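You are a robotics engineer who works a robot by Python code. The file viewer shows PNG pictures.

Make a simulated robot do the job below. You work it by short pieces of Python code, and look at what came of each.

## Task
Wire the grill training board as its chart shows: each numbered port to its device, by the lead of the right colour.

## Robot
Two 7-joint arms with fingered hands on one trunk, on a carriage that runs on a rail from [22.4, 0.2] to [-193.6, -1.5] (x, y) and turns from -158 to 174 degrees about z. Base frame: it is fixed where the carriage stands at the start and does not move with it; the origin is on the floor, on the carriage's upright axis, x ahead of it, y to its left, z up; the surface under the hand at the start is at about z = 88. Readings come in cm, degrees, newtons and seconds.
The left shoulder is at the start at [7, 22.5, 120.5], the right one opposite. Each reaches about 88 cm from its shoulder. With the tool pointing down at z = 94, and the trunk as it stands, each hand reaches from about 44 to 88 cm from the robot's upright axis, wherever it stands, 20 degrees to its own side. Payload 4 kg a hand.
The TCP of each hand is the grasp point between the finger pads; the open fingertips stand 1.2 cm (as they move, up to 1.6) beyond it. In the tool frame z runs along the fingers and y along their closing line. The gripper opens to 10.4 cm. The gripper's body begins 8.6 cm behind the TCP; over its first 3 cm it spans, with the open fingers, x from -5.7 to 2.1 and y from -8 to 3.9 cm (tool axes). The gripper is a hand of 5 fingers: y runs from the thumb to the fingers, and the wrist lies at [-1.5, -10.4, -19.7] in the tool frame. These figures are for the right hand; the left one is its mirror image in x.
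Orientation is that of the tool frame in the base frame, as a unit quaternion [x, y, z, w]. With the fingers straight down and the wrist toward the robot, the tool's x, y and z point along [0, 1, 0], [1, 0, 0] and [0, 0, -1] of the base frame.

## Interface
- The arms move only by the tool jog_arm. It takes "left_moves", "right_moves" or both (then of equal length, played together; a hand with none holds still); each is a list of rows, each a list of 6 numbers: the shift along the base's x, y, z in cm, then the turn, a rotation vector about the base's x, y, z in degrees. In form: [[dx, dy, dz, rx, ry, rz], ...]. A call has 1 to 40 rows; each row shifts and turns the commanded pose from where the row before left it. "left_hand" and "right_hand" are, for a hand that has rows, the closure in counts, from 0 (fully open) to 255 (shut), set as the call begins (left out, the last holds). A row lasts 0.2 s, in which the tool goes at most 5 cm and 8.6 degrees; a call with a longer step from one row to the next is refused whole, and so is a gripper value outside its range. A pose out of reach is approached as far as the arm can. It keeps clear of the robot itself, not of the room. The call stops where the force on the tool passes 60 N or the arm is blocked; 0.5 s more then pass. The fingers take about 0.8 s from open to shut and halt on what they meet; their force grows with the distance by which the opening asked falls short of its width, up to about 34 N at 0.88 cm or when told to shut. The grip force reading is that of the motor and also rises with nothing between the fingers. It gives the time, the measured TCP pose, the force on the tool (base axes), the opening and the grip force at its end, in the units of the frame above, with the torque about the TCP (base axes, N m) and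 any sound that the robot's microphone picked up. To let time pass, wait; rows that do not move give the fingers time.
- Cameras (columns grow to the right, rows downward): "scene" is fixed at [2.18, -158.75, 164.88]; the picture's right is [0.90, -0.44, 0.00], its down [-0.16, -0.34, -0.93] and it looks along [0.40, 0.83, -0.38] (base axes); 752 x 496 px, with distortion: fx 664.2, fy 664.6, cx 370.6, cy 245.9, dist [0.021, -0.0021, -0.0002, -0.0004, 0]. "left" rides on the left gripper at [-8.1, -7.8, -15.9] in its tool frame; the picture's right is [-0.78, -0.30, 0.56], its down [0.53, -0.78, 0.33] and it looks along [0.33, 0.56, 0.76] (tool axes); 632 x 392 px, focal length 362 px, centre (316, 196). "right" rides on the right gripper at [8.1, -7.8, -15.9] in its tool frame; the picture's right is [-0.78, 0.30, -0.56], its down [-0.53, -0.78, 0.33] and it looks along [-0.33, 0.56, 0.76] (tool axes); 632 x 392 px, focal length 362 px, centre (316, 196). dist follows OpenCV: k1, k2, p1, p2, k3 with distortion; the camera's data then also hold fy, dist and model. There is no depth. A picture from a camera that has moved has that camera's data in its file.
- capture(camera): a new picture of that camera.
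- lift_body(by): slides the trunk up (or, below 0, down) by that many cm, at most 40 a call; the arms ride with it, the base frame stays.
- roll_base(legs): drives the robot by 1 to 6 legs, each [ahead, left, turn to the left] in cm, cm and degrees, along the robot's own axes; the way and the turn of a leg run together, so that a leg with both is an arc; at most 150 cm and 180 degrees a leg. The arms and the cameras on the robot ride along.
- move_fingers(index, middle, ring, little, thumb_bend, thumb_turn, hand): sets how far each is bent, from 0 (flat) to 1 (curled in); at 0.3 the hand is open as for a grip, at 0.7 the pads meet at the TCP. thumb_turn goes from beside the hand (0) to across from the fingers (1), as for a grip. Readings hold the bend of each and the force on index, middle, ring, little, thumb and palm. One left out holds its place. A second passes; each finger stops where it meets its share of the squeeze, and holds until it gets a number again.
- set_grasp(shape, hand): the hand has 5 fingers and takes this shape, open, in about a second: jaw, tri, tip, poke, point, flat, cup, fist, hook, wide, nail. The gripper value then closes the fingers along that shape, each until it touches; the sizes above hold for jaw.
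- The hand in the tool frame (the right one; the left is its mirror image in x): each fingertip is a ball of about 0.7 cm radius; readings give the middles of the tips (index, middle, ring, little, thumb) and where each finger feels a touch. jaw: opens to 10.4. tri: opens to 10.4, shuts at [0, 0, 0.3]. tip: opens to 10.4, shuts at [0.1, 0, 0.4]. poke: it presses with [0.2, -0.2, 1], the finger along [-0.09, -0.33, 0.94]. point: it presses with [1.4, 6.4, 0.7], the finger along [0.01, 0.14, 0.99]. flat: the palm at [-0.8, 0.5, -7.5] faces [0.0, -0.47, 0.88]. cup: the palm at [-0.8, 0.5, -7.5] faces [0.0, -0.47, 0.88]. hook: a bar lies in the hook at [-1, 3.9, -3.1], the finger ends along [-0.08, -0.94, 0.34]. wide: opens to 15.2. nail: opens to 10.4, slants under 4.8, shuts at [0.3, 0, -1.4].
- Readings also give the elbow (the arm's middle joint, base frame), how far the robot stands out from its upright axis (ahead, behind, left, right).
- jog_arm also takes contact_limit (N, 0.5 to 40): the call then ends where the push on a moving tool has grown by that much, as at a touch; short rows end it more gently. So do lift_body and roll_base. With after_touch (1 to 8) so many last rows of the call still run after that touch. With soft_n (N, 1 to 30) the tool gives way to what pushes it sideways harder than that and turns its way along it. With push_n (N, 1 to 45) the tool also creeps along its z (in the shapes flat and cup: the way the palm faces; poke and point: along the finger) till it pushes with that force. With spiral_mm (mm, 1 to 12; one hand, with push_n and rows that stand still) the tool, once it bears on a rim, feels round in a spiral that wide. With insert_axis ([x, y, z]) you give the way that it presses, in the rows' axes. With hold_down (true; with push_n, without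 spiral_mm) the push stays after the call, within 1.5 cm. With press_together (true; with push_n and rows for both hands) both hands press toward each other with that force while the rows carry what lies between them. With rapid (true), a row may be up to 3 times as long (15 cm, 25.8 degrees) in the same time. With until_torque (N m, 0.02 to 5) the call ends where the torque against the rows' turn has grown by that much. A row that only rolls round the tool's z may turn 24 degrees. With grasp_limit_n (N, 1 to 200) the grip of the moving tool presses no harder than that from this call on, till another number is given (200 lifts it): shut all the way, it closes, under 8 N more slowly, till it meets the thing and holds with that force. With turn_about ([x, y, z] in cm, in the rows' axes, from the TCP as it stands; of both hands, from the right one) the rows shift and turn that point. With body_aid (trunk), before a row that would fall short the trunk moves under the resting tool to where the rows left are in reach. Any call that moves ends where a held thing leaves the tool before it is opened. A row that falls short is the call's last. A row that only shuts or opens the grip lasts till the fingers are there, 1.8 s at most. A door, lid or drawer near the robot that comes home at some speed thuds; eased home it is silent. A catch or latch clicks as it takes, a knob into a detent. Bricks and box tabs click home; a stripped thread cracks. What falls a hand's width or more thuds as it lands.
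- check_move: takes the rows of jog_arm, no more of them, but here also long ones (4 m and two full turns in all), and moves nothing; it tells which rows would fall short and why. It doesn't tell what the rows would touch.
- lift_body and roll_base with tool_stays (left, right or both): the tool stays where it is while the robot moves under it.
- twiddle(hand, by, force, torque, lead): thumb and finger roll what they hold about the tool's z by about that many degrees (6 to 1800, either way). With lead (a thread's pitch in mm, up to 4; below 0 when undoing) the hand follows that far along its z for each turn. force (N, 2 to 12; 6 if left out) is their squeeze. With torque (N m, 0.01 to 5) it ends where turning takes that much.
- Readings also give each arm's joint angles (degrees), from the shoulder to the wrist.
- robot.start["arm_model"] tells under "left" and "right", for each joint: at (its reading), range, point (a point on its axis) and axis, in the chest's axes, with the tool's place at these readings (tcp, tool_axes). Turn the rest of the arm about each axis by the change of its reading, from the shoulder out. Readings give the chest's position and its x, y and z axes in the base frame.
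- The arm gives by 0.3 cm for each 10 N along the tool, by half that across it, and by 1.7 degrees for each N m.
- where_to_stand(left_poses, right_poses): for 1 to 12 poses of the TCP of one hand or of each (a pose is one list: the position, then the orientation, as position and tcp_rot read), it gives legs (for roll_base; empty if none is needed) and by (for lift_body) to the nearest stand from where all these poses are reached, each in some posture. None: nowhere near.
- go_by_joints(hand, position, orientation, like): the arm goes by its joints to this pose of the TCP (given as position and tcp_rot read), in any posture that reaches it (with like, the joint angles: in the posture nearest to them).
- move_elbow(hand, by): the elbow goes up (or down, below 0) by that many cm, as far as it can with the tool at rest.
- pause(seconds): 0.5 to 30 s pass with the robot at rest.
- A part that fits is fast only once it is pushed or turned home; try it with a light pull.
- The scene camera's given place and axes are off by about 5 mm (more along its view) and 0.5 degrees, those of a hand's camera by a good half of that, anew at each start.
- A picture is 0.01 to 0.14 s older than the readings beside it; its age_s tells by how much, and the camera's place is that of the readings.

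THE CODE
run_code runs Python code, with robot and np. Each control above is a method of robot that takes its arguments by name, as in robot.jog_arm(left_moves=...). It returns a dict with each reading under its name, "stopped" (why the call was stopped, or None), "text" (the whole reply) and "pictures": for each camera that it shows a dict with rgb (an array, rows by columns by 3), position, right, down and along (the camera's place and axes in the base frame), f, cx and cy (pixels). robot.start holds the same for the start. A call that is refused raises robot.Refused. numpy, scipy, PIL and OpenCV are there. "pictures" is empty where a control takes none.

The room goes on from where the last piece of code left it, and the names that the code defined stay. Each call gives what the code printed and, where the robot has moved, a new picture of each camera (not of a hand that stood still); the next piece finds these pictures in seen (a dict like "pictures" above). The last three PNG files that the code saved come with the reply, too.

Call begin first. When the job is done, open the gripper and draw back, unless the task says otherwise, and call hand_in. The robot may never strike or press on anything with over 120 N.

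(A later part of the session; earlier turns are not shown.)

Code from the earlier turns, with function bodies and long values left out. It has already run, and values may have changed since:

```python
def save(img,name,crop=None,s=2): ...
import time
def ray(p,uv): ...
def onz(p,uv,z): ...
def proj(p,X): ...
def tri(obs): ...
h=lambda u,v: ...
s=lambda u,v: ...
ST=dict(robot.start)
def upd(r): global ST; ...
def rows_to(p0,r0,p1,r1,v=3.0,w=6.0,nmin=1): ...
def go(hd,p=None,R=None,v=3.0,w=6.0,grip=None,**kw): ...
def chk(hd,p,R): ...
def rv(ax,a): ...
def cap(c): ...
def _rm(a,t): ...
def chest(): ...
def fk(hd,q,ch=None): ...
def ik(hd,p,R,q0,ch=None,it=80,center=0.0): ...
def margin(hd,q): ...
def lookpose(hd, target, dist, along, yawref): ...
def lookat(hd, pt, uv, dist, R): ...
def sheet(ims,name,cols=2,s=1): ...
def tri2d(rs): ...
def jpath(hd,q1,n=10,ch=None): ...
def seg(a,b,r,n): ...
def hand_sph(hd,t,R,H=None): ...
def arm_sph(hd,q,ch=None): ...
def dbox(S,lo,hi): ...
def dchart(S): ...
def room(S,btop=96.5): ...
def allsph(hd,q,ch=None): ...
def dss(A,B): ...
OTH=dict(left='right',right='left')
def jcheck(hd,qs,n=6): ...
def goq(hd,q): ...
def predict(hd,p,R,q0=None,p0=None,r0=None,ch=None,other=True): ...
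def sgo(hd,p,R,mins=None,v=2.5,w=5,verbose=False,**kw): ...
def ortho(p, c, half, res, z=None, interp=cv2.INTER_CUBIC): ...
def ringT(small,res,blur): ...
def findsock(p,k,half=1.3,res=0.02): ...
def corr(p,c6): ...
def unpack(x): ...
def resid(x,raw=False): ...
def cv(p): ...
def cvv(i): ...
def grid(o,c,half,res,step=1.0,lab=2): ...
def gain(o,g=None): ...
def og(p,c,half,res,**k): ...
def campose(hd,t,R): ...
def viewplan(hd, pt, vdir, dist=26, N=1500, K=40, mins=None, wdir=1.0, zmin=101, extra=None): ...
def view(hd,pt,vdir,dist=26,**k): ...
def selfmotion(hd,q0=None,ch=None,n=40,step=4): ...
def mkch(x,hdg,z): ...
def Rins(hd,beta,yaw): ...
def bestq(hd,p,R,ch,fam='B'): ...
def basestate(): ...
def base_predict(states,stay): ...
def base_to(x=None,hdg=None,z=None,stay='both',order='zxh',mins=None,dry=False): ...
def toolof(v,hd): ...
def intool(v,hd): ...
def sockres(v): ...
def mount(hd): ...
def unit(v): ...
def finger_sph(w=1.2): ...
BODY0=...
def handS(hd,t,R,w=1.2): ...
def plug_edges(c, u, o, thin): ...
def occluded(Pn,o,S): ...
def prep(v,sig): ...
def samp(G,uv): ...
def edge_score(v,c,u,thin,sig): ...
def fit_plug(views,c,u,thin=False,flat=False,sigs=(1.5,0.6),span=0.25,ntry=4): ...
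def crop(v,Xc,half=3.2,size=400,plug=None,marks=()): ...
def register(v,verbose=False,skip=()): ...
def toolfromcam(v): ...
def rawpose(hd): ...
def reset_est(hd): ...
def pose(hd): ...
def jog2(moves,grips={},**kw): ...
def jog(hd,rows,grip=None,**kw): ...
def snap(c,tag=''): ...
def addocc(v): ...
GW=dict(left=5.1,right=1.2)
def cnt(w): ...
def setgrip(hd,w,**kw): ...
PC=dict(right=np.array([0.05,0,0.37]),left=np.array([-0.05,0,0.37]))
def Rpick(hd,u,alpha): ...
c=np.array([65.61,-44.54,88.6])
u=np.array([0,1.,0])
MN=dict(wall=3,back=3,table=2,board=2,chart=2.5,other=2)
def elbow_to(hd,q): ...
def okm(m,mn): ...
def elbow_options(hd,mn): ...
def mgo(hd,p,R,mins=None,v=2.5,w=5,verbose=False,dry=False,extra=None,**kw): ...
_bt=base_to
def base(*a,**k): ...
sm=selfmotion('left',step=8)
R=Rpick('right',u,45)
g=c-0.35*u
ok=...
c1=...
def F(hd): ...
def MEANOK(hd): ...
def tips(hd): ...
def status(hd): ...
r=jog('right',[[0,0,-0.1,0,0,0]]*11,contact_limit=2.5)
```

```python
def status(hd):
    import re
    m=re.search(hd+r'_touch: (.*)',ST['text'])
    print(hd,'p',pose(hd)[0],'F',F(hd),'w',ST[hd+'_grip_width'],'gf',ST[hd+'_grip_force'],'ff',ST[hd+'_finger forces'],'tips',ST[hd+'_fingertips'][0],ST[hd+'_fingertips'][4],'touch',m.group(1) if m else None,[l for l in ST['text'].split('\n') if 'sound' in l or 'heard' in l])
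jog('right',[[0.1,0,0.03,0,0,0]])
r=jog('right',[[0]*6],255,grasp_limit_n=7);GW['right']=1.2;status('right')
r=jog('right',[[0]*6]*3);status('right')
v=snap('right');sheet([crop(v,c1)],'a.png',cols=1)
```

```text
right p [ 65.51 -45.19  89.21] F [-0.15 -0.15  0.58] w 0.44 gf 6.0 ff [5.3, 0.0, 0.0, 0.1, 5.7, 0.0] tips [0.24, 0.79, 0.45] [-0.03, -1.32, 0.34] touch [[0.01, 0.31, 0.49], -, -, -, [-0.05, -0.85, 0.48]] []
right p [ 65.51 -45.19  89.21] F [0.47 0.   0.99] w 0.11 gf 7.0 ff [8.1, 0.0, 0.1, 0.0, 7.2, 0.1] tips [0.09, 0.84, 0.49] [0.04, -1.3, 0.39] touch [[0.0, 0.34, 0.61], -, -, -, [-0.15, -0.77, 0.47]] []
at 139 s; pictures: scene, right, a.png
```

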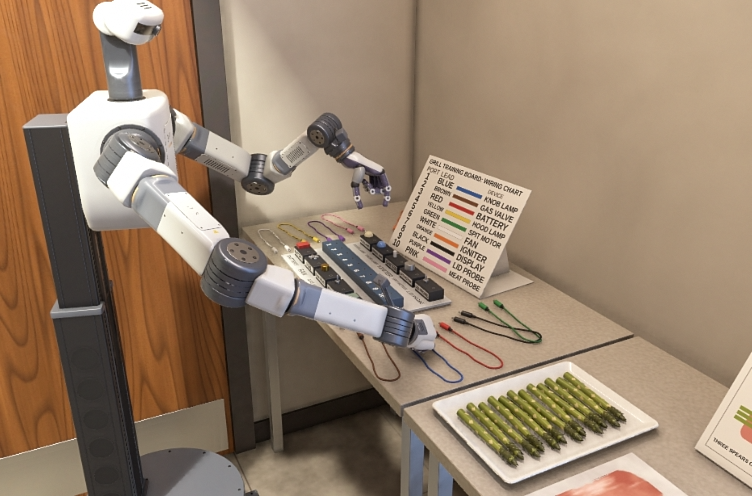

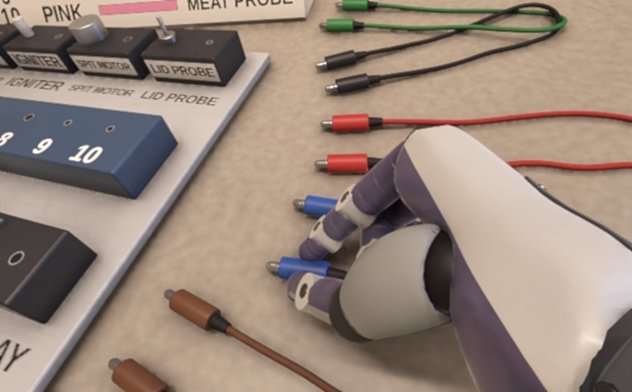

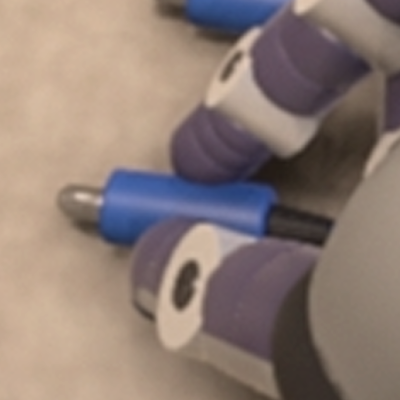

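```python
jog('right',[[0,0,0.5,0,0,0]]*2+[[0]*6]*2);status('right');ims=[]
def pinchpt(hd): t,R=pose(hd);return t+R.apply(PC[hd])
v=snap('right');ims.append(crop(v,pinchpt('right')))
for n in (14,24):
    jog('right',[[0]*6]*5,255,grasp_limit_n=n);status('right');v=snap('right');ims.append(crop(v,pinchpt('right')))
sheet(ims,'a.png',cols=3)
```

```text
right p [ 65.52 -45.21  90.22] F [-0.29  0.04  0.15] w 0.12 gf 6.6 ff [6.1, 0.0, 0.0, 0.1, 6.6, 0.1] tips [0.23, 0.81, 0.54] [-0.01, -1.16, 0.31] touch [[-0.11, 0.35, 0.67], -, -, -, [-0.17, -0.7, 0.45]] []
STOPPED: stopped in row 3 (right hand): the held thing left the tool; the commanded pose is now the measured one
right p [ 65.55 -45.22  90.27] F [ 0.33 -0.48  0.06] w 0.04 gf 13.8 ff [0.1, 0.1, 0.0, 0.0, 0.0, 0.1] tips [0.18, 0.21, 0.29] [-0.09, -0.74, 0.2] touch None []
right p [ 65.55 -45.22  90.27] F [-0.02  0.02 -0.07] w 0.0 gf 24.1 ff [0.0, 0.1, 0.0, 0.0, 0.1, 0.0] tips [0.36, 0.01, 0.31] [-0.36, -0.47, 0.08] touch None []
at 143 s; pictures: scene, right, a.png
```

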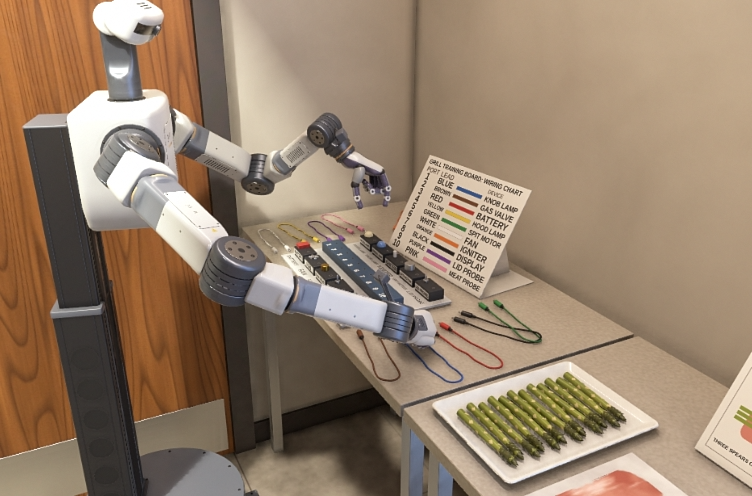

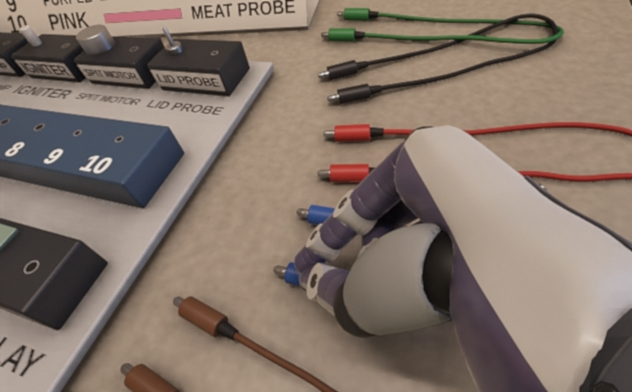

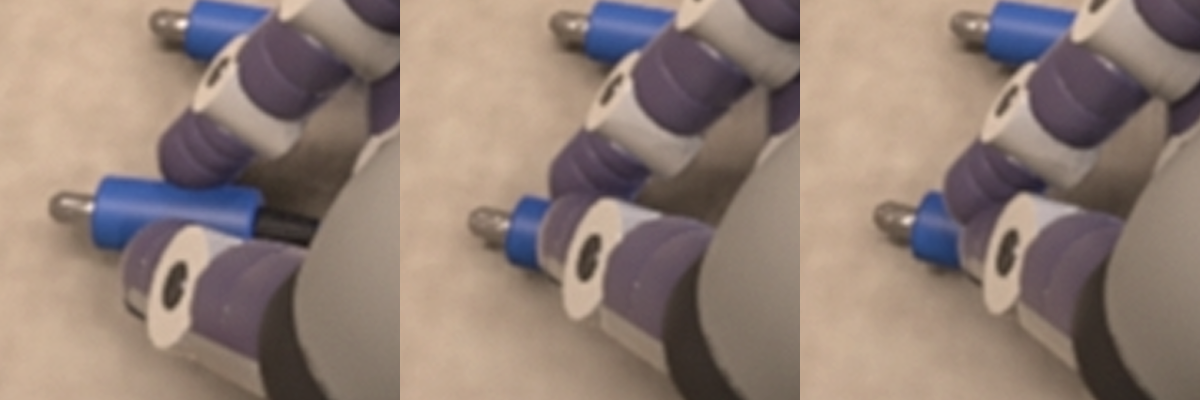

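```python
setgrip('right',2.7,grasp_limit_n=7);jog('right',[[0,0,2,0,0,0]]*3)
print(mgo('right',[66,-36,108],Rins('right',20,0)))
for sh in ('nail','tri'):
    upd(robot.set_grasp(shape=sh,hand='right'));print(sh,ST['right_fingertips'])
    for gq in (128,160,180,200,215,230):
        jog('right',[[0]*6]*3,gq);print(gq,ST['right_grip_width'],ST['right_fingertips'],ST['right_bend'])
jog('right',[[0]*6]*3,200)
jog('right',[[0]*6]*3,215)
v=view('left',pinchpt('right'),[0.1,-0.9,-0.35],20)
ims=[crop(v,pinchpt('right')+[0,0,2],5,600)];vt=v
upd(robot.set_grasp(shape='nail',hand='right'));jog('right',[[0]*6]*5,215);v=snap('left');ims.append(crop(v,pinchpt('right')+[0,0,2],5,600));vn=v
sheet(ims,'a.png')
```

```text
True
nail [[-0.03, 5.84, 0.24], [-0.99, -0.31, -4.66], [-2.49, -0.74, -5.48], [-3.58, -0.87, -6.21], [0.08, -5.87, 0.16]]
128 5.21 [[0.03, 3.33, -1.15], [-0.99, -0.31, -4.66], [-2.49, -0.74, -5.48], [-3.74, -0.87, -6.18], [0.01, -3.37, -1.24]] [0.57, 0.93, 0.95, 0.96, 0.38, 1.0]
160 3.97 [[0.16, 2.6, -1.43], [-0.99, -0.31, -4.66], [-2.49, -0.74, -5.48], [-3.58, -0.91, -6.2], [0.08, -2.83, -1.59]] [0.66, 0.93, 0.95, 0.96, 0.43, 1.0]
180 3.01 [[0.27, 2.19, -1.29], [-0.99, -0.31, -4.66], [-2.49, -0.74, -5.48], [-3.61, -0.79, -6.26], [0.21, -2.29, -1.45]] [0.7, 0.93, 0.95, 0.96, 0.5, 1.0]
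200 2.13 [[0.26, 1.75, -1.4], [-0.92, -0.37, -4.8], [-2.49, -0.74, -5.48], [-3.73, -0.78, -6.17], [0.2, -1.87, -1.46]] [0.72, 0.93, 0.95, 0.96, 0.5, 1.0]
215 1.6 [[0.31, 1.46, -1.37], [-0.92, -0.37, -4.8], [-2.5, -0.73, -5.61], [-3.73, -0.78, -6.17], [0.27, -1.58, -1.42]] [0.73, 0.93, 0.95, 0.96, 0.5, 1.0]
230 1.04 [[0.32, 1.24, -1.32], [-0.92, -0.37, -4.8], [-2.52, -0.74, -5.5], [-3.58, -0.85, -6.19], [0.3, -1.31, -1.59]] [0.74, 0.93, 0.95, 0.96, 0.5, 1.0]
tri [[0.8, 5.77, 0.23], [-0.94, 5.17, 0.45], [-2.52, -0.74, -5.5], [-3.73, -0.82, -6.21], [0.15, -5.75, 0.16]]
128 5.15 [[0.95, 3.31, 0.4], [-0.96, 3.32, 0.42], [-2.52, -0.74, -5.5], [-3.7, -0.78, -6.12], [-0.05, -3.36, 0.32]] [0.5, 0.5, 0.95, 0.96, 0.51, 1.0]
160 3.91 [[0.86, 2.62, 0.42], [-0.92, 2.65, 0.4], [-2.52, -0.74, -5.5], [-3.58, -0.78, -6.17], [-0.01, -2.62, 0.34]] [0.55, 0.55, 0.95, 0.96, 0.55, 1.0]
180 3.24 [[0.94, 2.21, 0.39], [-0.86, 2.38, 0.3], [-2.52, -0.74, -5.5], [-3.71, -0.83, -6.23], [0.04, -2.26, 0.34]] [0.58, 0.58, 0.95, 0.96, 0.58, 1.0]
200 2.28 [[0.7, 1.81, 0.34], [-0.88, 1.75, 0.38], [-2.52, -0.74, -5.5], [-3.59, -0.75, -6.23], [-0.04, -1.91, 0.25]] [0.61, 0.62, 0.95, 0.96, 0.61, 1.0]
215 1.7 [[0.78, 1.46, 0.45], [-0.95, 1.59, 0.39], [-2.55, -0.71, -5.68], [-3.61, -0.78, -6.29], [0.01, -1.62, 0.25]] [0.64, 0.64, 0.96, 0.97, 0.63, 1.0]
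230 1.16 [[0.78, 1.25, 0.35], [-0.88, 1.23, 0.39], [-2.55, -0.71, -5.68], [-3.57, -0.78, -6.16], [-0.02, -1.32, 0.34]] [0.66, 0.66, 0.95, 0.96, 0.66, 1.0]
at 175 s; pictures: scene, right, left, a.png
```

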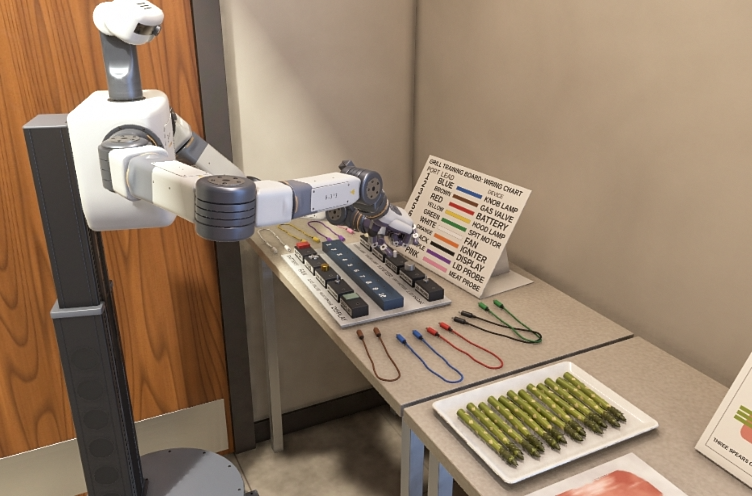

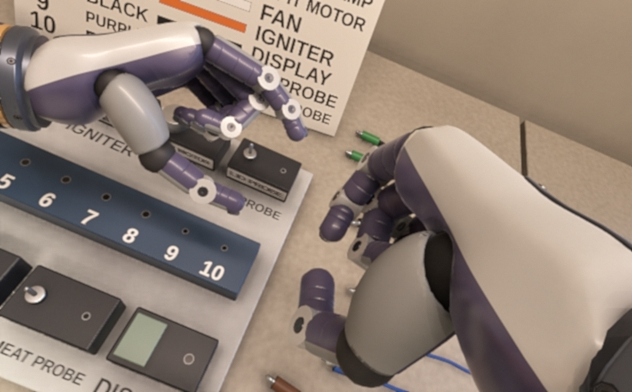

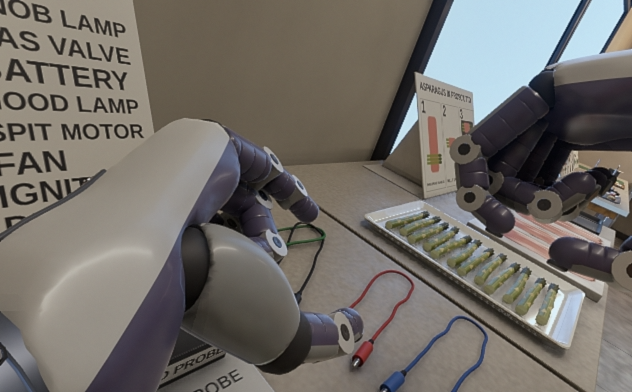

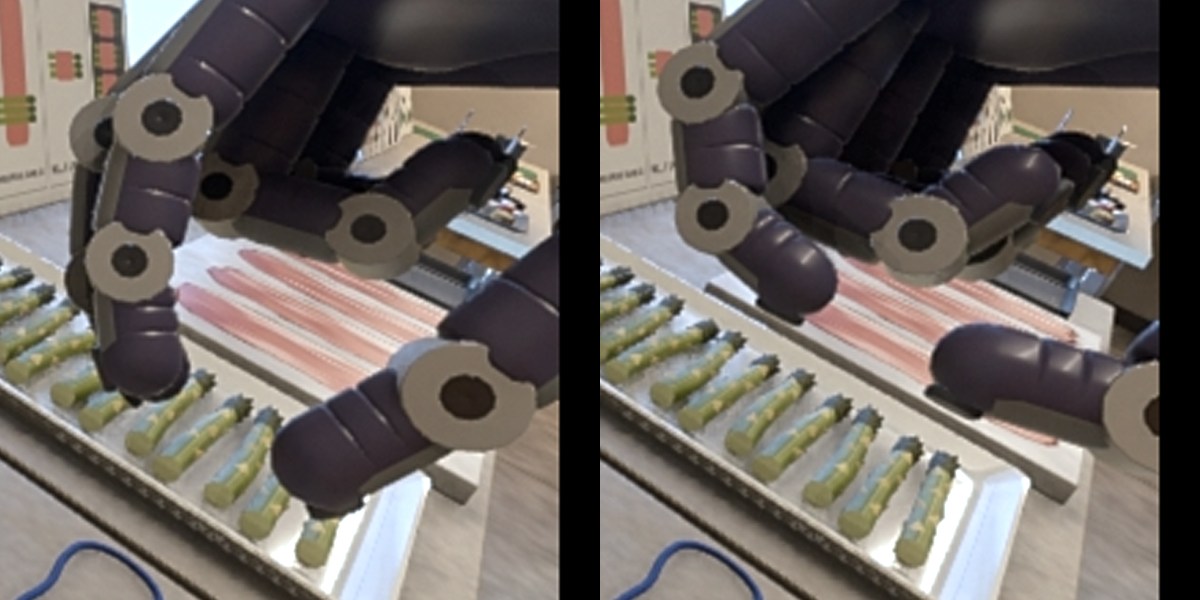

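```python
SHP=dict(left='tip',right='nail');GW['right']=1.6
def finger_sph(w=1.2,sh='tip'):
    d=(w-1.2)/2;S=[]
    if sh=='nail':
        S+=seg([0.3,1.3+d,-1.37],[0.35,2.8+d*.9,-2.2],0.68,3)+seg([0.4,3.2+d*.8,-3],[0.6,3.7+d*.5,-4.5],0.78,3)+seg([0.7,3.4+d*.35,-5.4],[1.0,2.6,-7.8],1.0,3)
        S+=seg([0.3,-1.35-d,-1.47],[0.3,-3.5-d*.9,-2.2],0.8,4)+seg([0.3,-3.7-d*.8,-3.2],[0.3,-3.9-d*.5,-5],1.0,3)+seg([0.2,-3.8-d*.4,-6.3],[0,-3.3,-9],1.9,3)
    else:
        for x0,x1 in ([(0.1,0.45)] if sh=='tip' else [(0.85,0.92),(-0.9,-0.97)]):
            S+=seg([x0,1.3+d,0.4],[x0,2.2+d*0.85,-0.9],0.68,3)+seg([x0*.6+x1*.4,2.45+d*.7,-1.7],[x1,3.0+d*.5,-3.3],0.78,3)+seg([x1,2.9+d*.35,-4.4],[np.sign(x1),2.6,-7.8],1.0,4)
        S+=seg([0,-1.35-d,0.35],[0.1,-2.5-d*.8,-1.65],0.8,4)+seg([0.2,-2.8-d*.7,-2.7],[0.3,-3.2-d*.5,-4.6],1.0,3)+seg([0.2,-3.3-d*.4,-6],[0,-3.3,-9],1.9,3)
    if sh!='tri': S+=seg([-1.05,0.4,-3.1],[-1.05,3.1,-3.3],0.75,4)+[np.r_[-0.96,-0.37,-4.7,0.7]]+seg([-1.05,3,-5],[-1,2.7,-7.8],0.9,3)
    S+=seg([-2.6,0.1,-4.0],[-2.8,2.7,-4.0],0.75,4)+seg([-3.9,-0.1,-4.9],[-4.3,2.0,-5.0],0.72,3)+[np.r_[-2.5,-0.7,-5.6,0.7],np.r_[-3.66,-0.9,-6.2,0.7]]
    S+=seg([-2.8,2.7,-5.5],[-3,2.3,-8.2],0.9,3)+seg([-4.4,2,-6.3],[-4.8,1.5,-8.7],0.9,3)
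    return np.array(S)
def handS(hd,t,R,w=None,sh=None): return hand_sph(hd,t,R.as_matrix(),np.vstack([finger_sph(GW[hd] if w is None else w,sh or SHP[hd]),BODY0]))
def shape(hd,sh): upd(robot.set_grasp(shape=sh,hand=hd));SHP[hd]=sh;GW[hd]=10.4
PN=dict(right=np.array([0.28,0,-1.4]),left=np.array([-0.28,0,-1.4]))
p,R=pose('left');print(mgo('left',p+[0,6,8],R,mins=dict(board=0,other=0)),mgo('left',[72,-10,114],Rins('left',20,10)))
setgrip('right',2.2)
c=np.array([65.4,-44.5,88.55]);R=Rpick('right',u,0)
print(mgo('right',c-R.apply(PN['right'])+[-2,-3,9],R,verbose=True))
v=addocc(register(snap('right'),True))
c1,u1,sc_=fit_plug([v],c,u,flat=True);print(c1,u1,sc_)
sheet([crop(v,c1,plug=(c1,u1,False))],'a.png',cols=1)
```

```text
True True
right [  81.99   62.75 -103.     93.63   67.18  -35.75   28.25] {'wall': 71.8, 'back': 47.4, 'table': 5.5, 'board': 9.0, 'chart': 31.0, 'other': 20.6, 'err': 0.0}
True
no sockets seen
[ 65.29 -44.51  88.55] [-0.04  1.    0.  ] 103.90735004139603
at 181 s; pictures: scene, right, left, a.png
```

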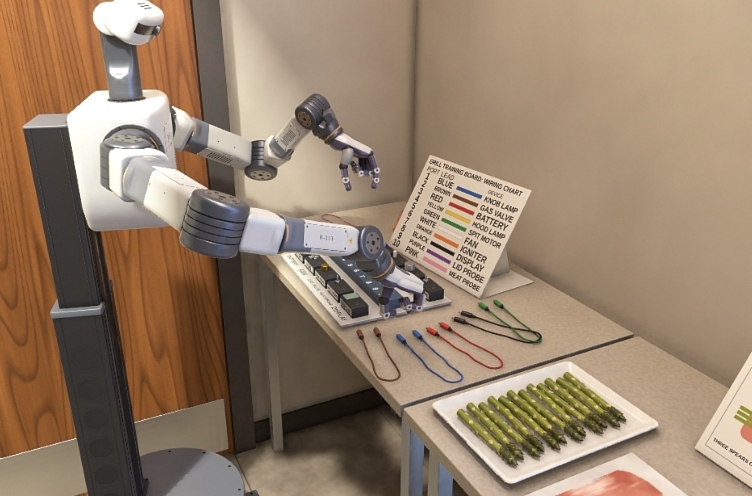

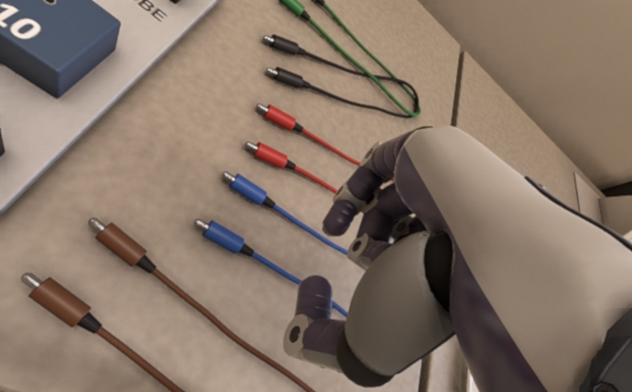

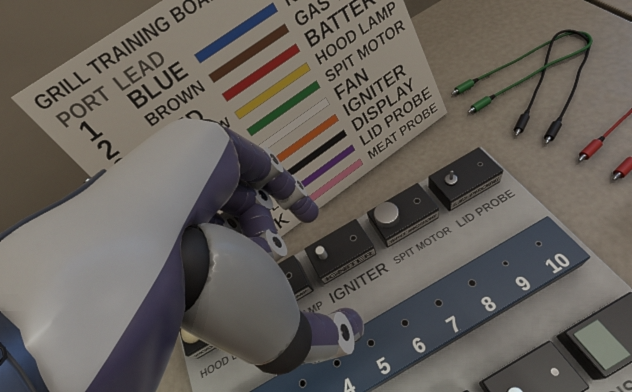

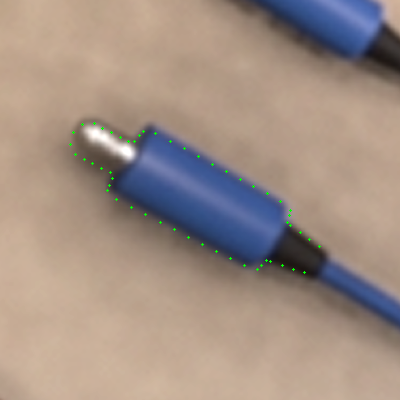

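```python
import inspect
def plug_edges(c,u,o,thin):
    v=unit(c-o);n=unit(np.cross(u,v));m=np.cross(n,u)
    if m@v<0:m=-m
    uv_=u@v;pr,pl=(0.175,1.4) if thin else (0.275,0.95);R_=0.555
    key=(thin,abs(uv_)>0.45,uv_>0,abs(uv_)>0.3)
    if key not in EC:
        L=[] # s, n, m, Nu, Nn, Nn*|uv|, weight
        for sg in(1,-1):
            for s_ in np.linspace(-1.15,1.15,10):L.append((s_,sg*R_,0,0,sg,0,1))
            for s_,r in zip(np.linspace(-1.5,-2.1,4),np.linspace(0.33,0.24,4)):L.append((s_,sg*r,0,0,sg,0,0.7))
            for s_ in np.linspace(1.45,1.1+pl,5):L.append((s_,sg*pr,0,0,sg,0,0.6))
        for e in(1,-1):
            far=e*uv_>0
            for a in np.radians([-65,-50,-35,35,50,65]+([-15,0,15] if abs(uv_)>0.45 else [])):
                for sm_ in ((-1,1) if e*uv_<-0.3 else ((-1,) if far else (1,))):
                    if e*uv_<-0.3 and sm_==1 and abs(a)<0.4: continue
                    out=far or sm_==1
                    L.append((e*1.3,np.sin(a)*R_,np.cos(a)*sm_*R_,e*abs(np.cos(a))*(1 if out else -1),0,np.sin(a),0.8 if out else 0.4))
        EC[key]=np.array(L)
    L=EC[key];Pn=c+L[:,:3]@np.array([u,n,m]);Nn=np.outer(L[:,3],u)+np.outer(L[:,4]+L[:,5]*abs(uv_),n)
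    w_=unit(u-v*uv_);d=np.array([[.766,-.643],[1,0],[.766,.643]])@np.array([w_,n])
    return np.vstack([Pn,c+u*(1.3+pl-pr)+d*pr]),np.vstack([Nn,d]),np.r_[L[:,6],.8,.8,.8]
EC={}
ZT=87.95;ZP=88.5
c1,u1,sc_=fit_plug([v],[c1[0],c1[1],ZP],u1,flat=True);print(c1,u1,sc_)
R=Rpick('right',u1,0);p=c1-R.apply(PN['right'])
go('right',p+[0,0,4],R);go('right',p+[0,0,0.9],R,v=1)
r=jog('right',[[0,0,-0.1,0,0,0]]*11,contact_limit=2.5);status('right');print(tips('right')[[0,4]])
v=snap('right');ims=[crop(v,c1)]
r=jog('right',[[0]*6]*3,255,grasp_limit_n=5,push_n=3);GW['right']=1.1;status('right');print(tips('right')[[0,4]])
v=snap('right');ims.append(crop(v,c1));sheet(ims,'a.png')
```

```text
[ 65.3  -44.52  88.5 ] [-0.03  1.    0.  ] 97.25319036870236
STOPPED: stopped in row 9 (right hand): the force on the tool changed by as much as was asked; the commanded pose now lies on the row's line, as far along as the tool got
right p [ 65.27 -44.82  87.34] F [-0.5 -0.2  0.7] w 2.4 gf 0.1 ff [0.4, 0.1, 0.0, 0.0, 0.0, 0.0] tips [0.18, 1.94, -1.31] [0.24, -2.01, -1.44] touch [[0.6, 1.48, -0.68], -, -, -, -] []
[[ 67.2  -44.57  88.65]
 [ 63.25 -44.66  88.78]]
right p [ 65.25 -44.78  87.32] F [-0.04 -0.81  3.19] w 0.72 gf 5.0 ff [8.6, 0.0, 0.0, 0.0, 6.6, 0.1] tips [0.33, 0.95, -1.36] [0.31, -1.23, -1.53] touch [[0.52, 0.67, -1.28], -, -, -, [0.37, -0.77, -1.36]] []
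[[ 66.18 -44.41  88.68]
 [ 64.   -44.52  88.85]]
at 188 s; pictures: scene, right, a.png
```

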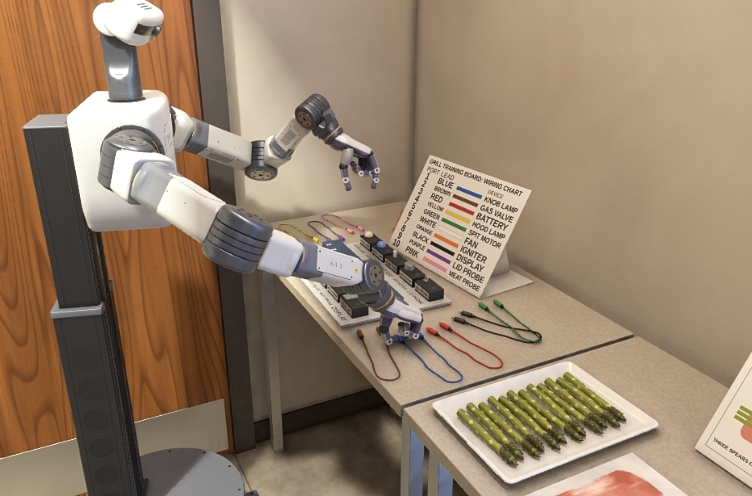

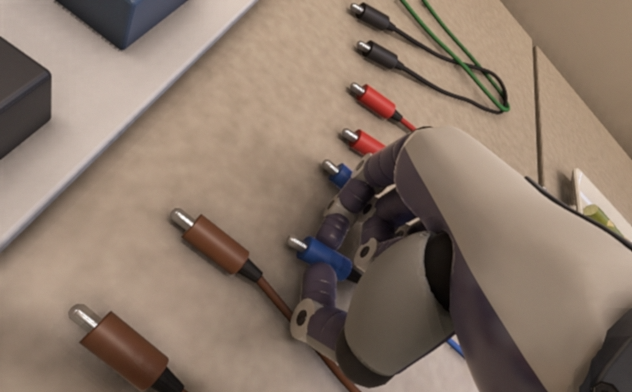

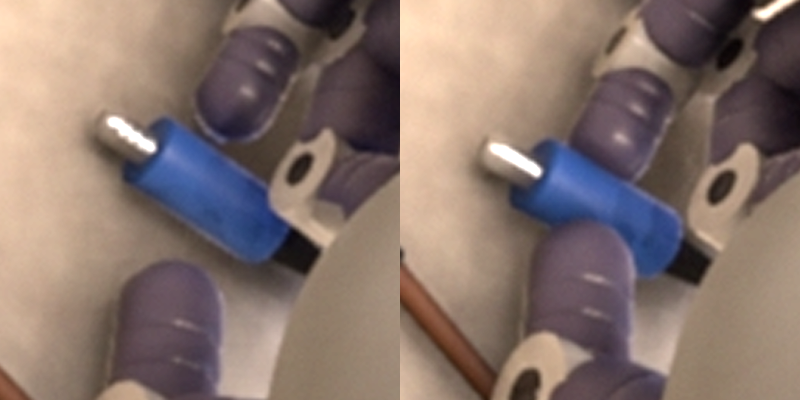

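```python
jog('right',[[0,0,0.6,0,0,0]]*2);status('right');ims=[]
def nailpt(hd): t,R=pose(hd);return t+R.apply(PN[hd])
v=snap('right');ims.append(crop(v,nailpt('right'),size=300))
for k in range(3):
    upd(robot.pause(seconds=3.5));status('right');v=snap('right');ims.append(crop(v,nailpt('right'),size=300))
sheet(ims,'a.png',cols=4)
```

```text
right p [ 65.11 -44.79  88.41] F [-0.4 -0.5  0.3] w 0.69 gf 4.7 ff [5.3, 0.0, 0.0, 0.0, 5.1, 0.0] tips [0.33, 0.95, -1.36] [0.31, -1.23, -1.53] touch [[0.33, 0.54, -1.39], -, -, -, [0.32, -0.73, -1.43]] []
right p [ 65.11 -44.79  88.41] F [ 0.05 -0.07  0.03] w 0.69 gf 5.2 ff [5.3, 0.0, 0.0, 0.0, 5.2, 0.0] tips [0.33, 0.95, -1.36] [0.31, -1.23, -1.53] touch [[0.38, 0.54, -1.38], -, -, -, [0.32, -0.83, -1.5]] []
right p [ 65.11 -44.79  88.41] F [-0.06 -0.06 -0.12] w 0.69 gf 5.3 ff [5.3, 0.1, 0.1, 0.0, 5.1, 0.0] tips [0.33, 0.95, -1.36] [0.31, -1.23, -1.53] touch [[0.39, 0.54, -1.42], -, -, -, [0.26, -0.84, -1.36]] []
right p [ 65.11 -44.79  88.41] F [ 0.1  -0.01  0.  ] w 0.69 gf 4.5 ff [5.3, 0.0, 0.0, 0.0, 5.1, 0.0] tips [0.33, 0.95, -1.36] [0.31, -1.23, -1.53] touch [[0.39, 0.45, -1.32], -, -, -, [0.26, -0.74, -1.48]] []
at 200 s; pictures: scene, right, a.png
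```

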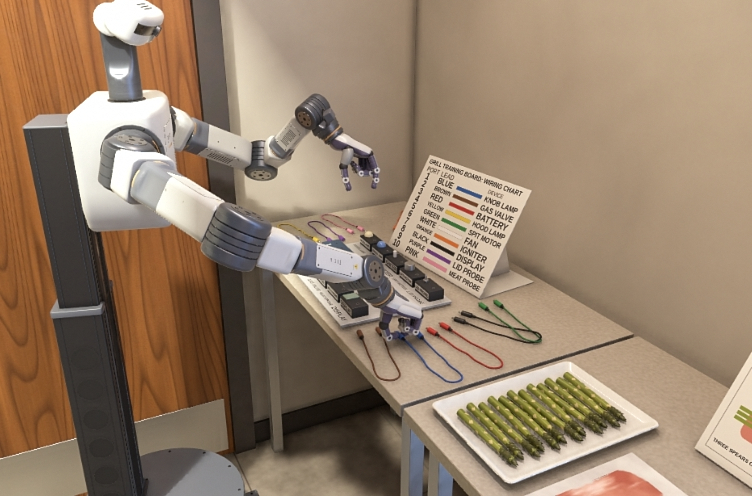

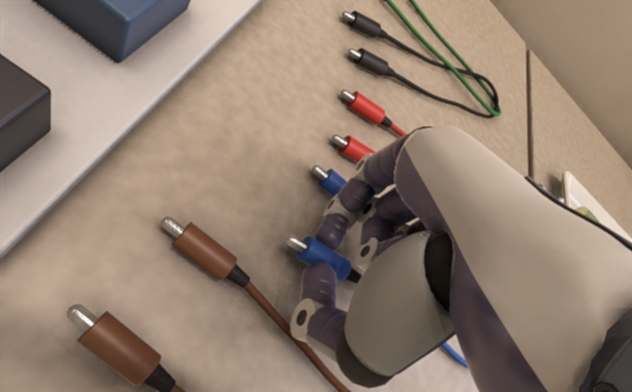

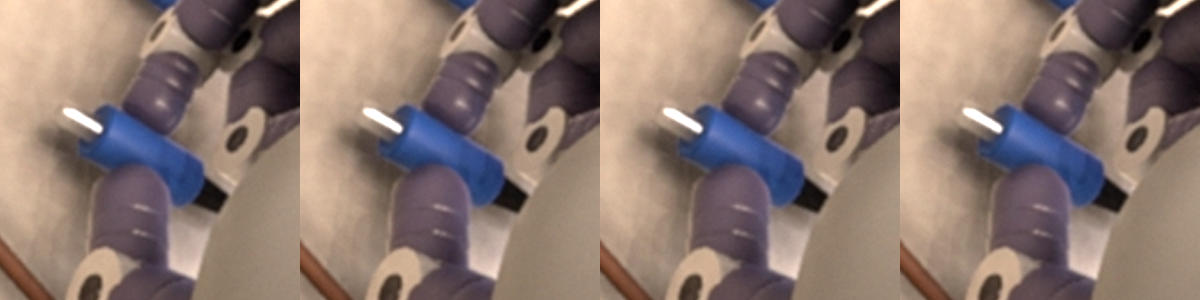

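```python
def scn(Xc,half=22,size=400):
    v=snap('scene');return crop(v,np.array(Xc,float),half,size)
p,R=pose('right');ims=[]
for z in (100,112,122,128):
    ok=mgo('right',[67.5,-46,z],R,mins=dict(table=-2),v=1.2);upd(robot.pause(seconds=0.7));status('right')
    ims.append(scn([68,-48,108],25,450))
    if not ok:break
sheet(ims,'a.png',cols=2)
```

```text
right p [ 67.53 -46.05 100.03] F [ 0.06 -0.03  0.21] w 0.69 gf 5.0 ff [5.1, 0.1, 0.0, 0.1, 5.1, 0.0] tips [0.33, 0.95, -1.36] [0.31, -1.23, -1.53] touch [[0.36, 0.44, -1.35], -, -, -, [0.31, -0.8, -1.44]] []
right p [ 67.46 -45.98 112.02] F [ 0.22 -0.14 -0.05] w 0.69 gf 5.0 ff [5.2, 0.0, 0.1, 0.0, 5.1, 0.0] tips [0.33, 0.95, -1.36] [0.31, -1.23, -1.53] touch [[0.43, 0.46, -1.45], -, -, -, [0.37, -0.78, -1.43]] []
right p [ 67.52 -46.   122.04] F [ 0.01 -0.1   0.21] w 0.69 gf 4.6 ff [5.2, 0.0, 0.0, 0.0, 5.0, 0.0] tips [0.33, 0.95, -1.36] [0.31, -1.23, -1.53] touch [[0.46, 0.57, -1.42], -, -, -, [0.28, -0.7, -1.3]] []
right p [ 67.43 -45.97 127.97] F [ 0.21 -0.01  0.32] w 0.69 gf 4.4 ff [5.1, 0.0, 0.0, 0.0, 5.0, 0.1] tips [0.33, 0.95, -1.36] [0.31, -1.23, -1.53] touch [[0.41, 0.51, -1.44], -, -, -, [0.27, -0.73, -1.4]] []
at 212 s; pictures: scene, right, a.png
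```

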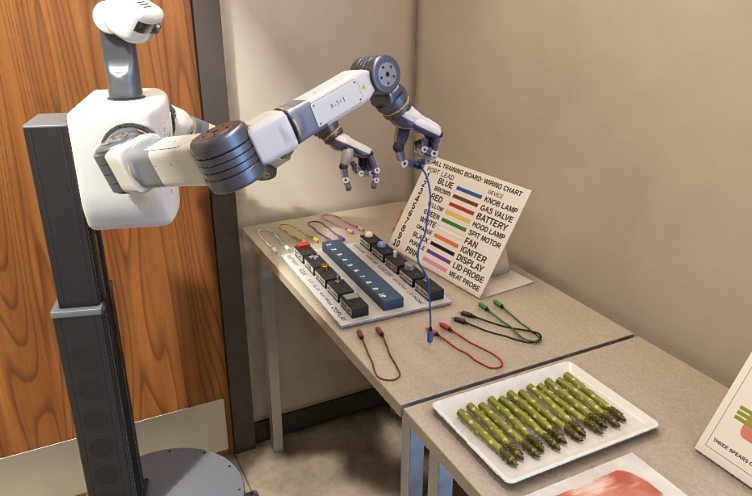

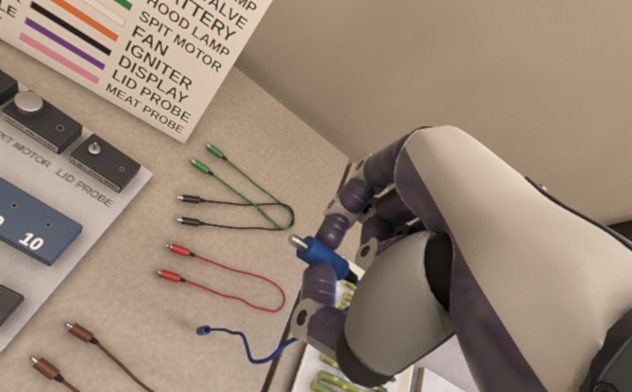

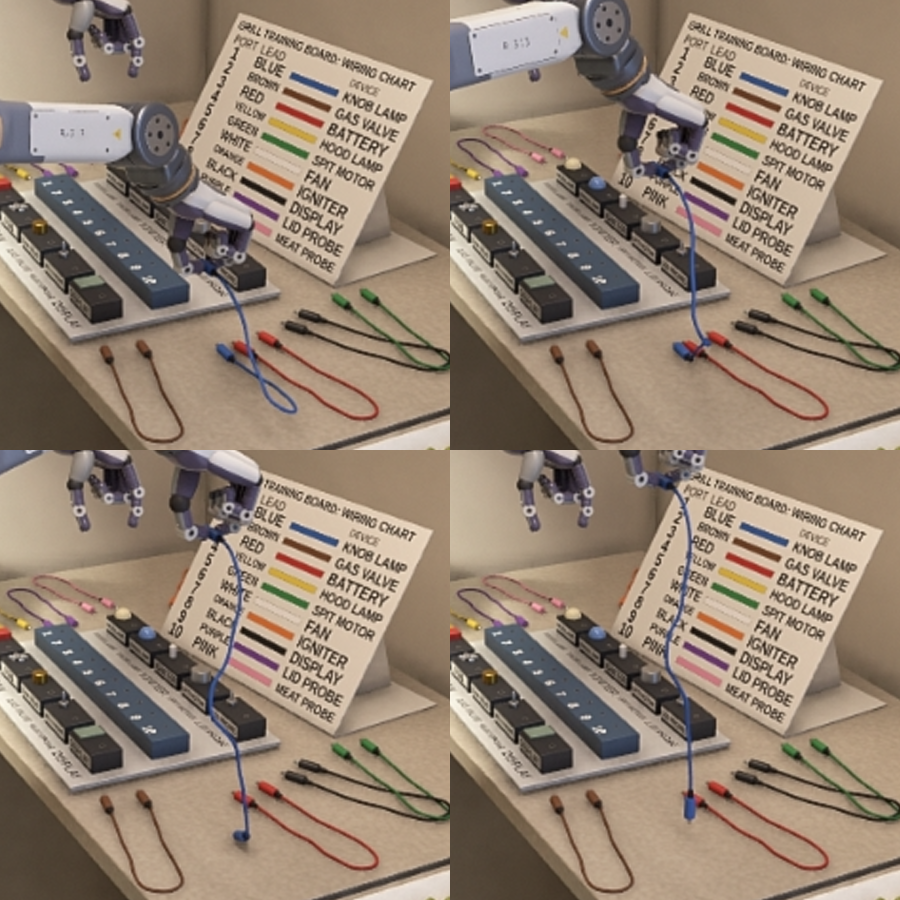

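```python
p,R=pose('right')
print(mgo('right',[66,-44,141],R,v=1.2,verbose=True));status('right')
shape('left','tri');setgrip('left',3.6)
ims=[]
for k in range(6):
    ims.append(scn([67,-48,104],7,200));upd(robot.pause(seconds=0.5))
upd(robot.pause(seconds=3))
for k in range(6):
    ims.append(scn([67,-48,104],7,200));upd(robot.pause(seconds=0.5))
sheet(ims,'a.png',cols=6)
```

```text
right [121.13  46.34 -84.89  72.55  95.8  -86.11  11.67] {'wall': 70.8, 'back': 45.6, 'table': 40.5, 'board': 35.1, 'chart': 42.7, 'other': 25.6, 'err': 0.0}
True
right p [ 66.05 -44.02 141.01] F [ 0.3  0.6 -0.4] w 0.69 gf 4.9 ff [5.2, 0.0, 0.0, 0.1, 4.9, 0.1] tips [0.33, 0.95, -1.36] [0.31, -1.23, -1.53] touch [[0.33, 0.5, -1.28], -, -, -, [0.27, -0.68, -1.45]] []
at 228 s; pictures: scene, right, left, a.png
```

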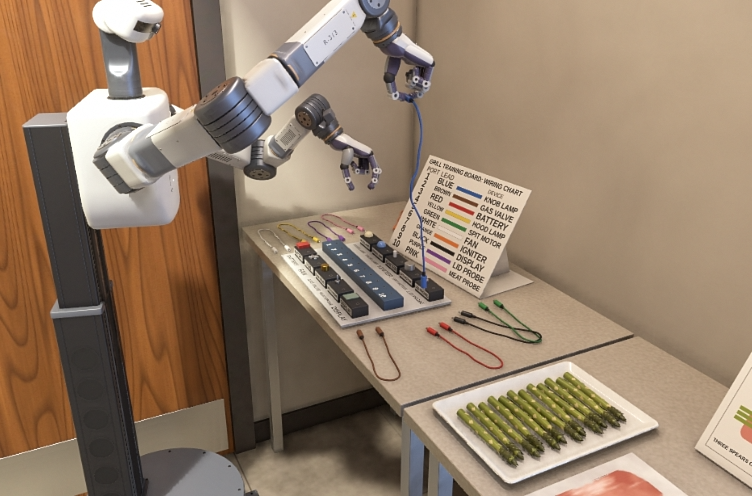

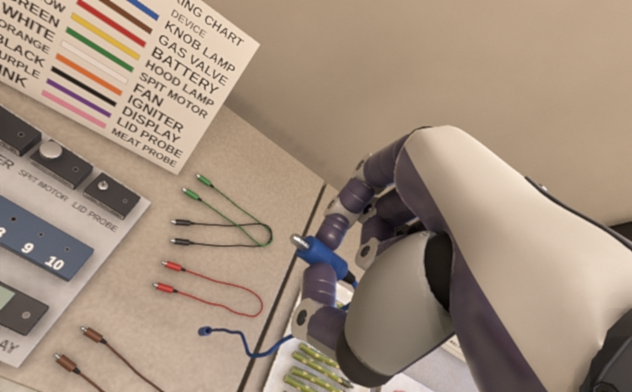

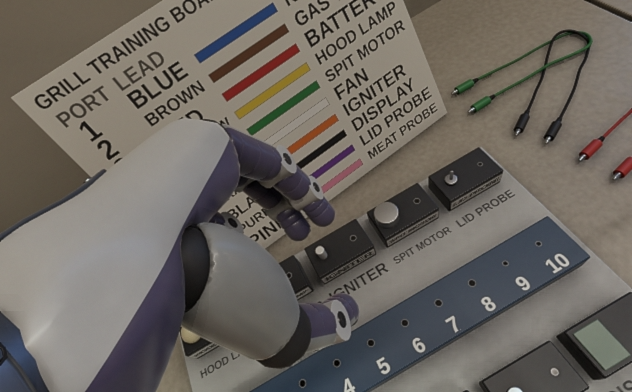

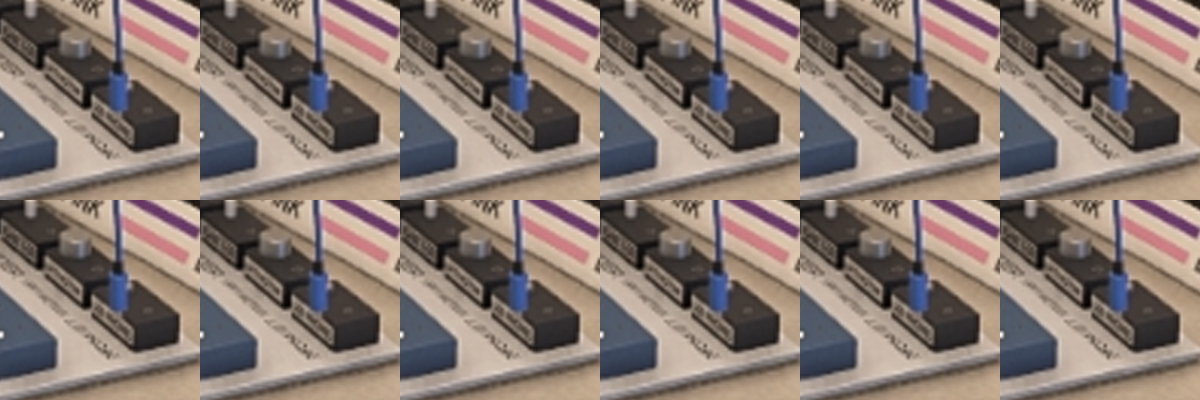

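```python
vs_=snap('scene');vr=snap('right')
B,e=tri([(vs_,(424,283)),(vr,(204,331))]);print(B,e,'offset from TCP',B-pose('right')[0])
p,R=pose('right');tgt=np.array([66,-32,104.]);print(mgo('right',p+tgt-B,R,v=1.5,verbose=True));B=tgt.copy()
PT=dict(right=np.array([-0.03,0,0.36]),left=np.array([0.03,0,0.36]))
def tript(hd): t,R=pose(hd);return t+R.apply(PT[hd])
RG=Rins('left',22,0)
print(mgo('left',B-RG.apply(PT['left'])+[0,9,0],RG,verbose=True,mins=dict(board=1)))
upd(robot.pause(seconds=1))
v1=addocc(register(snap('left'),True));vr=addocc(register(snap('right'),True));vs_=snap('scene')
sheet([crop(v,B,4) for v in (v1,vr,vs_)],'a.png',cols=3)
```

```text
[ 67.16 -50.23 105.17] [0.11, 0.11] offset from TCP [  1.11  -6.2  -35.83]
right [123.61  36.09 -85.42  90.42  94.33 -84.87  40.01] {'wall': 59.2, 'back': 46.6, 'table': 49.1, 'board': 40.8, 'chart': 46.7, 'other': 11.5, 'err': 0.0}
True
left [ 49.93   6.6  -59.32 100.01  14.31 -91.85  86.31] {'wall': 12.9, 'back': 41.2, 'table': 13.3, 'board': 5.3, 'chart': 29.1, 'other': 10.4, 'err': 0.0}
True
reg 6 [ 0.06 -0.04  0.04 -0.1  -0.03 -0.17] rms 0.09
reg 9 [ 0.05 -0.02  0.01  0.04  0.03 -0.04] rms 0.07
at 235 s; pictures: scene, right, left, a.png
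```

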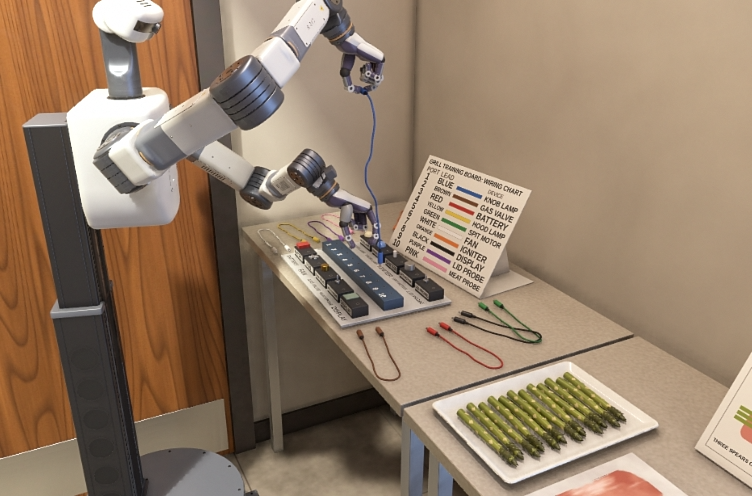

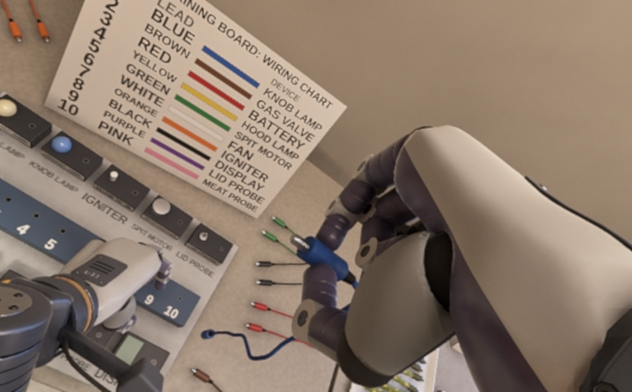

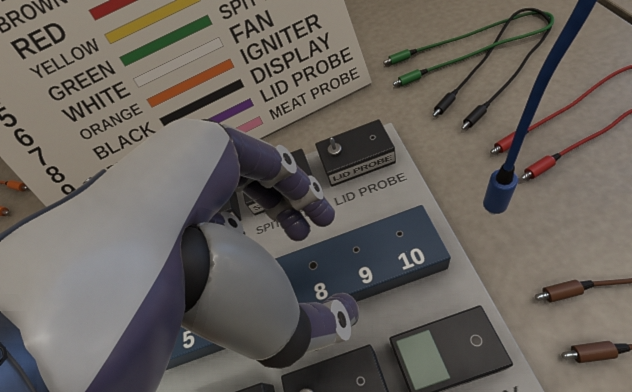

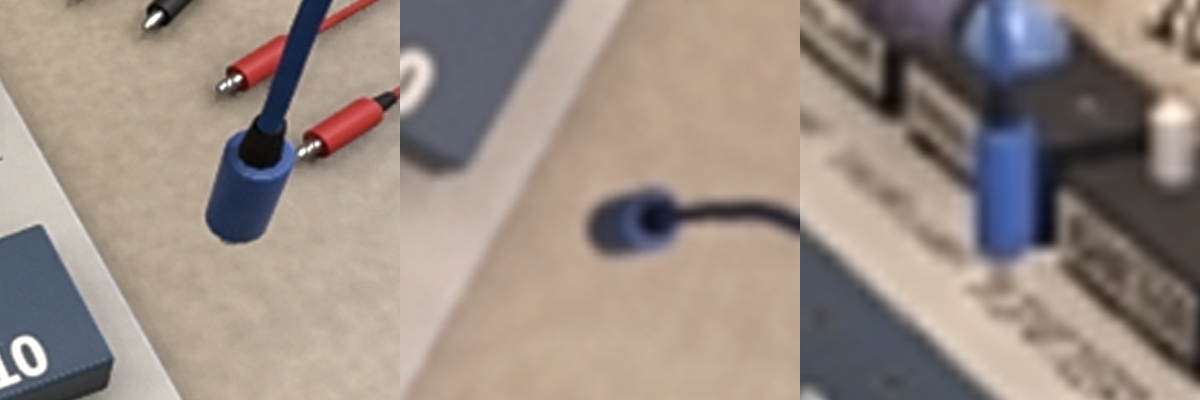

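```python
vsL=[v1]
for off in ([8,9,-1],[0,4.5,0]):
    mgo('left',B-RG.apply(PT['left'])+off,RG,mins=dict(board=0),v=1.5);upd(robot.pause(seconds=0.5))
    vsL.append(addocc(register(snap('left'),True)))
t0=time.time();cB,uB,sc_=fit_plug(vsL+[vr],B,[0,0,-1]);print(cB,uB,sc_,time.time()-t0)
cB2,uB2,sc_=fit_plug(vsL,cB,uB,sigs=(0.6,));print(cB2,uB2,sc_)
sheet([crop(v,cB,3,300,plug=(cB,uB,False)) for v in vsL+[vr]],'a.png',cols=4)
print(toolfromcam(vsL[-1])[0],pose('left')[0])
```

```text
reg 3 [-0.05  0.05 -0.03 -0.08 -0.16 -0.12] rms 0.11
reg 4 [-0.04 -0.1  -0.12 -0.02 -0.15 -0.12] rms 0.09
[ 65.74 -32.74 104.35] [ 0.03 -0.06 -1.  ] 86.43374679295658 5.815180540084839
[ 65.73 -32.74 104.37] [ 0.02 -0.05 -1.  ] 62.46207716015163
[ 66.01 -27.37 104.53] [ 65.98 -27.41 104.36]
at 240 s; pictures: scene, left, a.png
```

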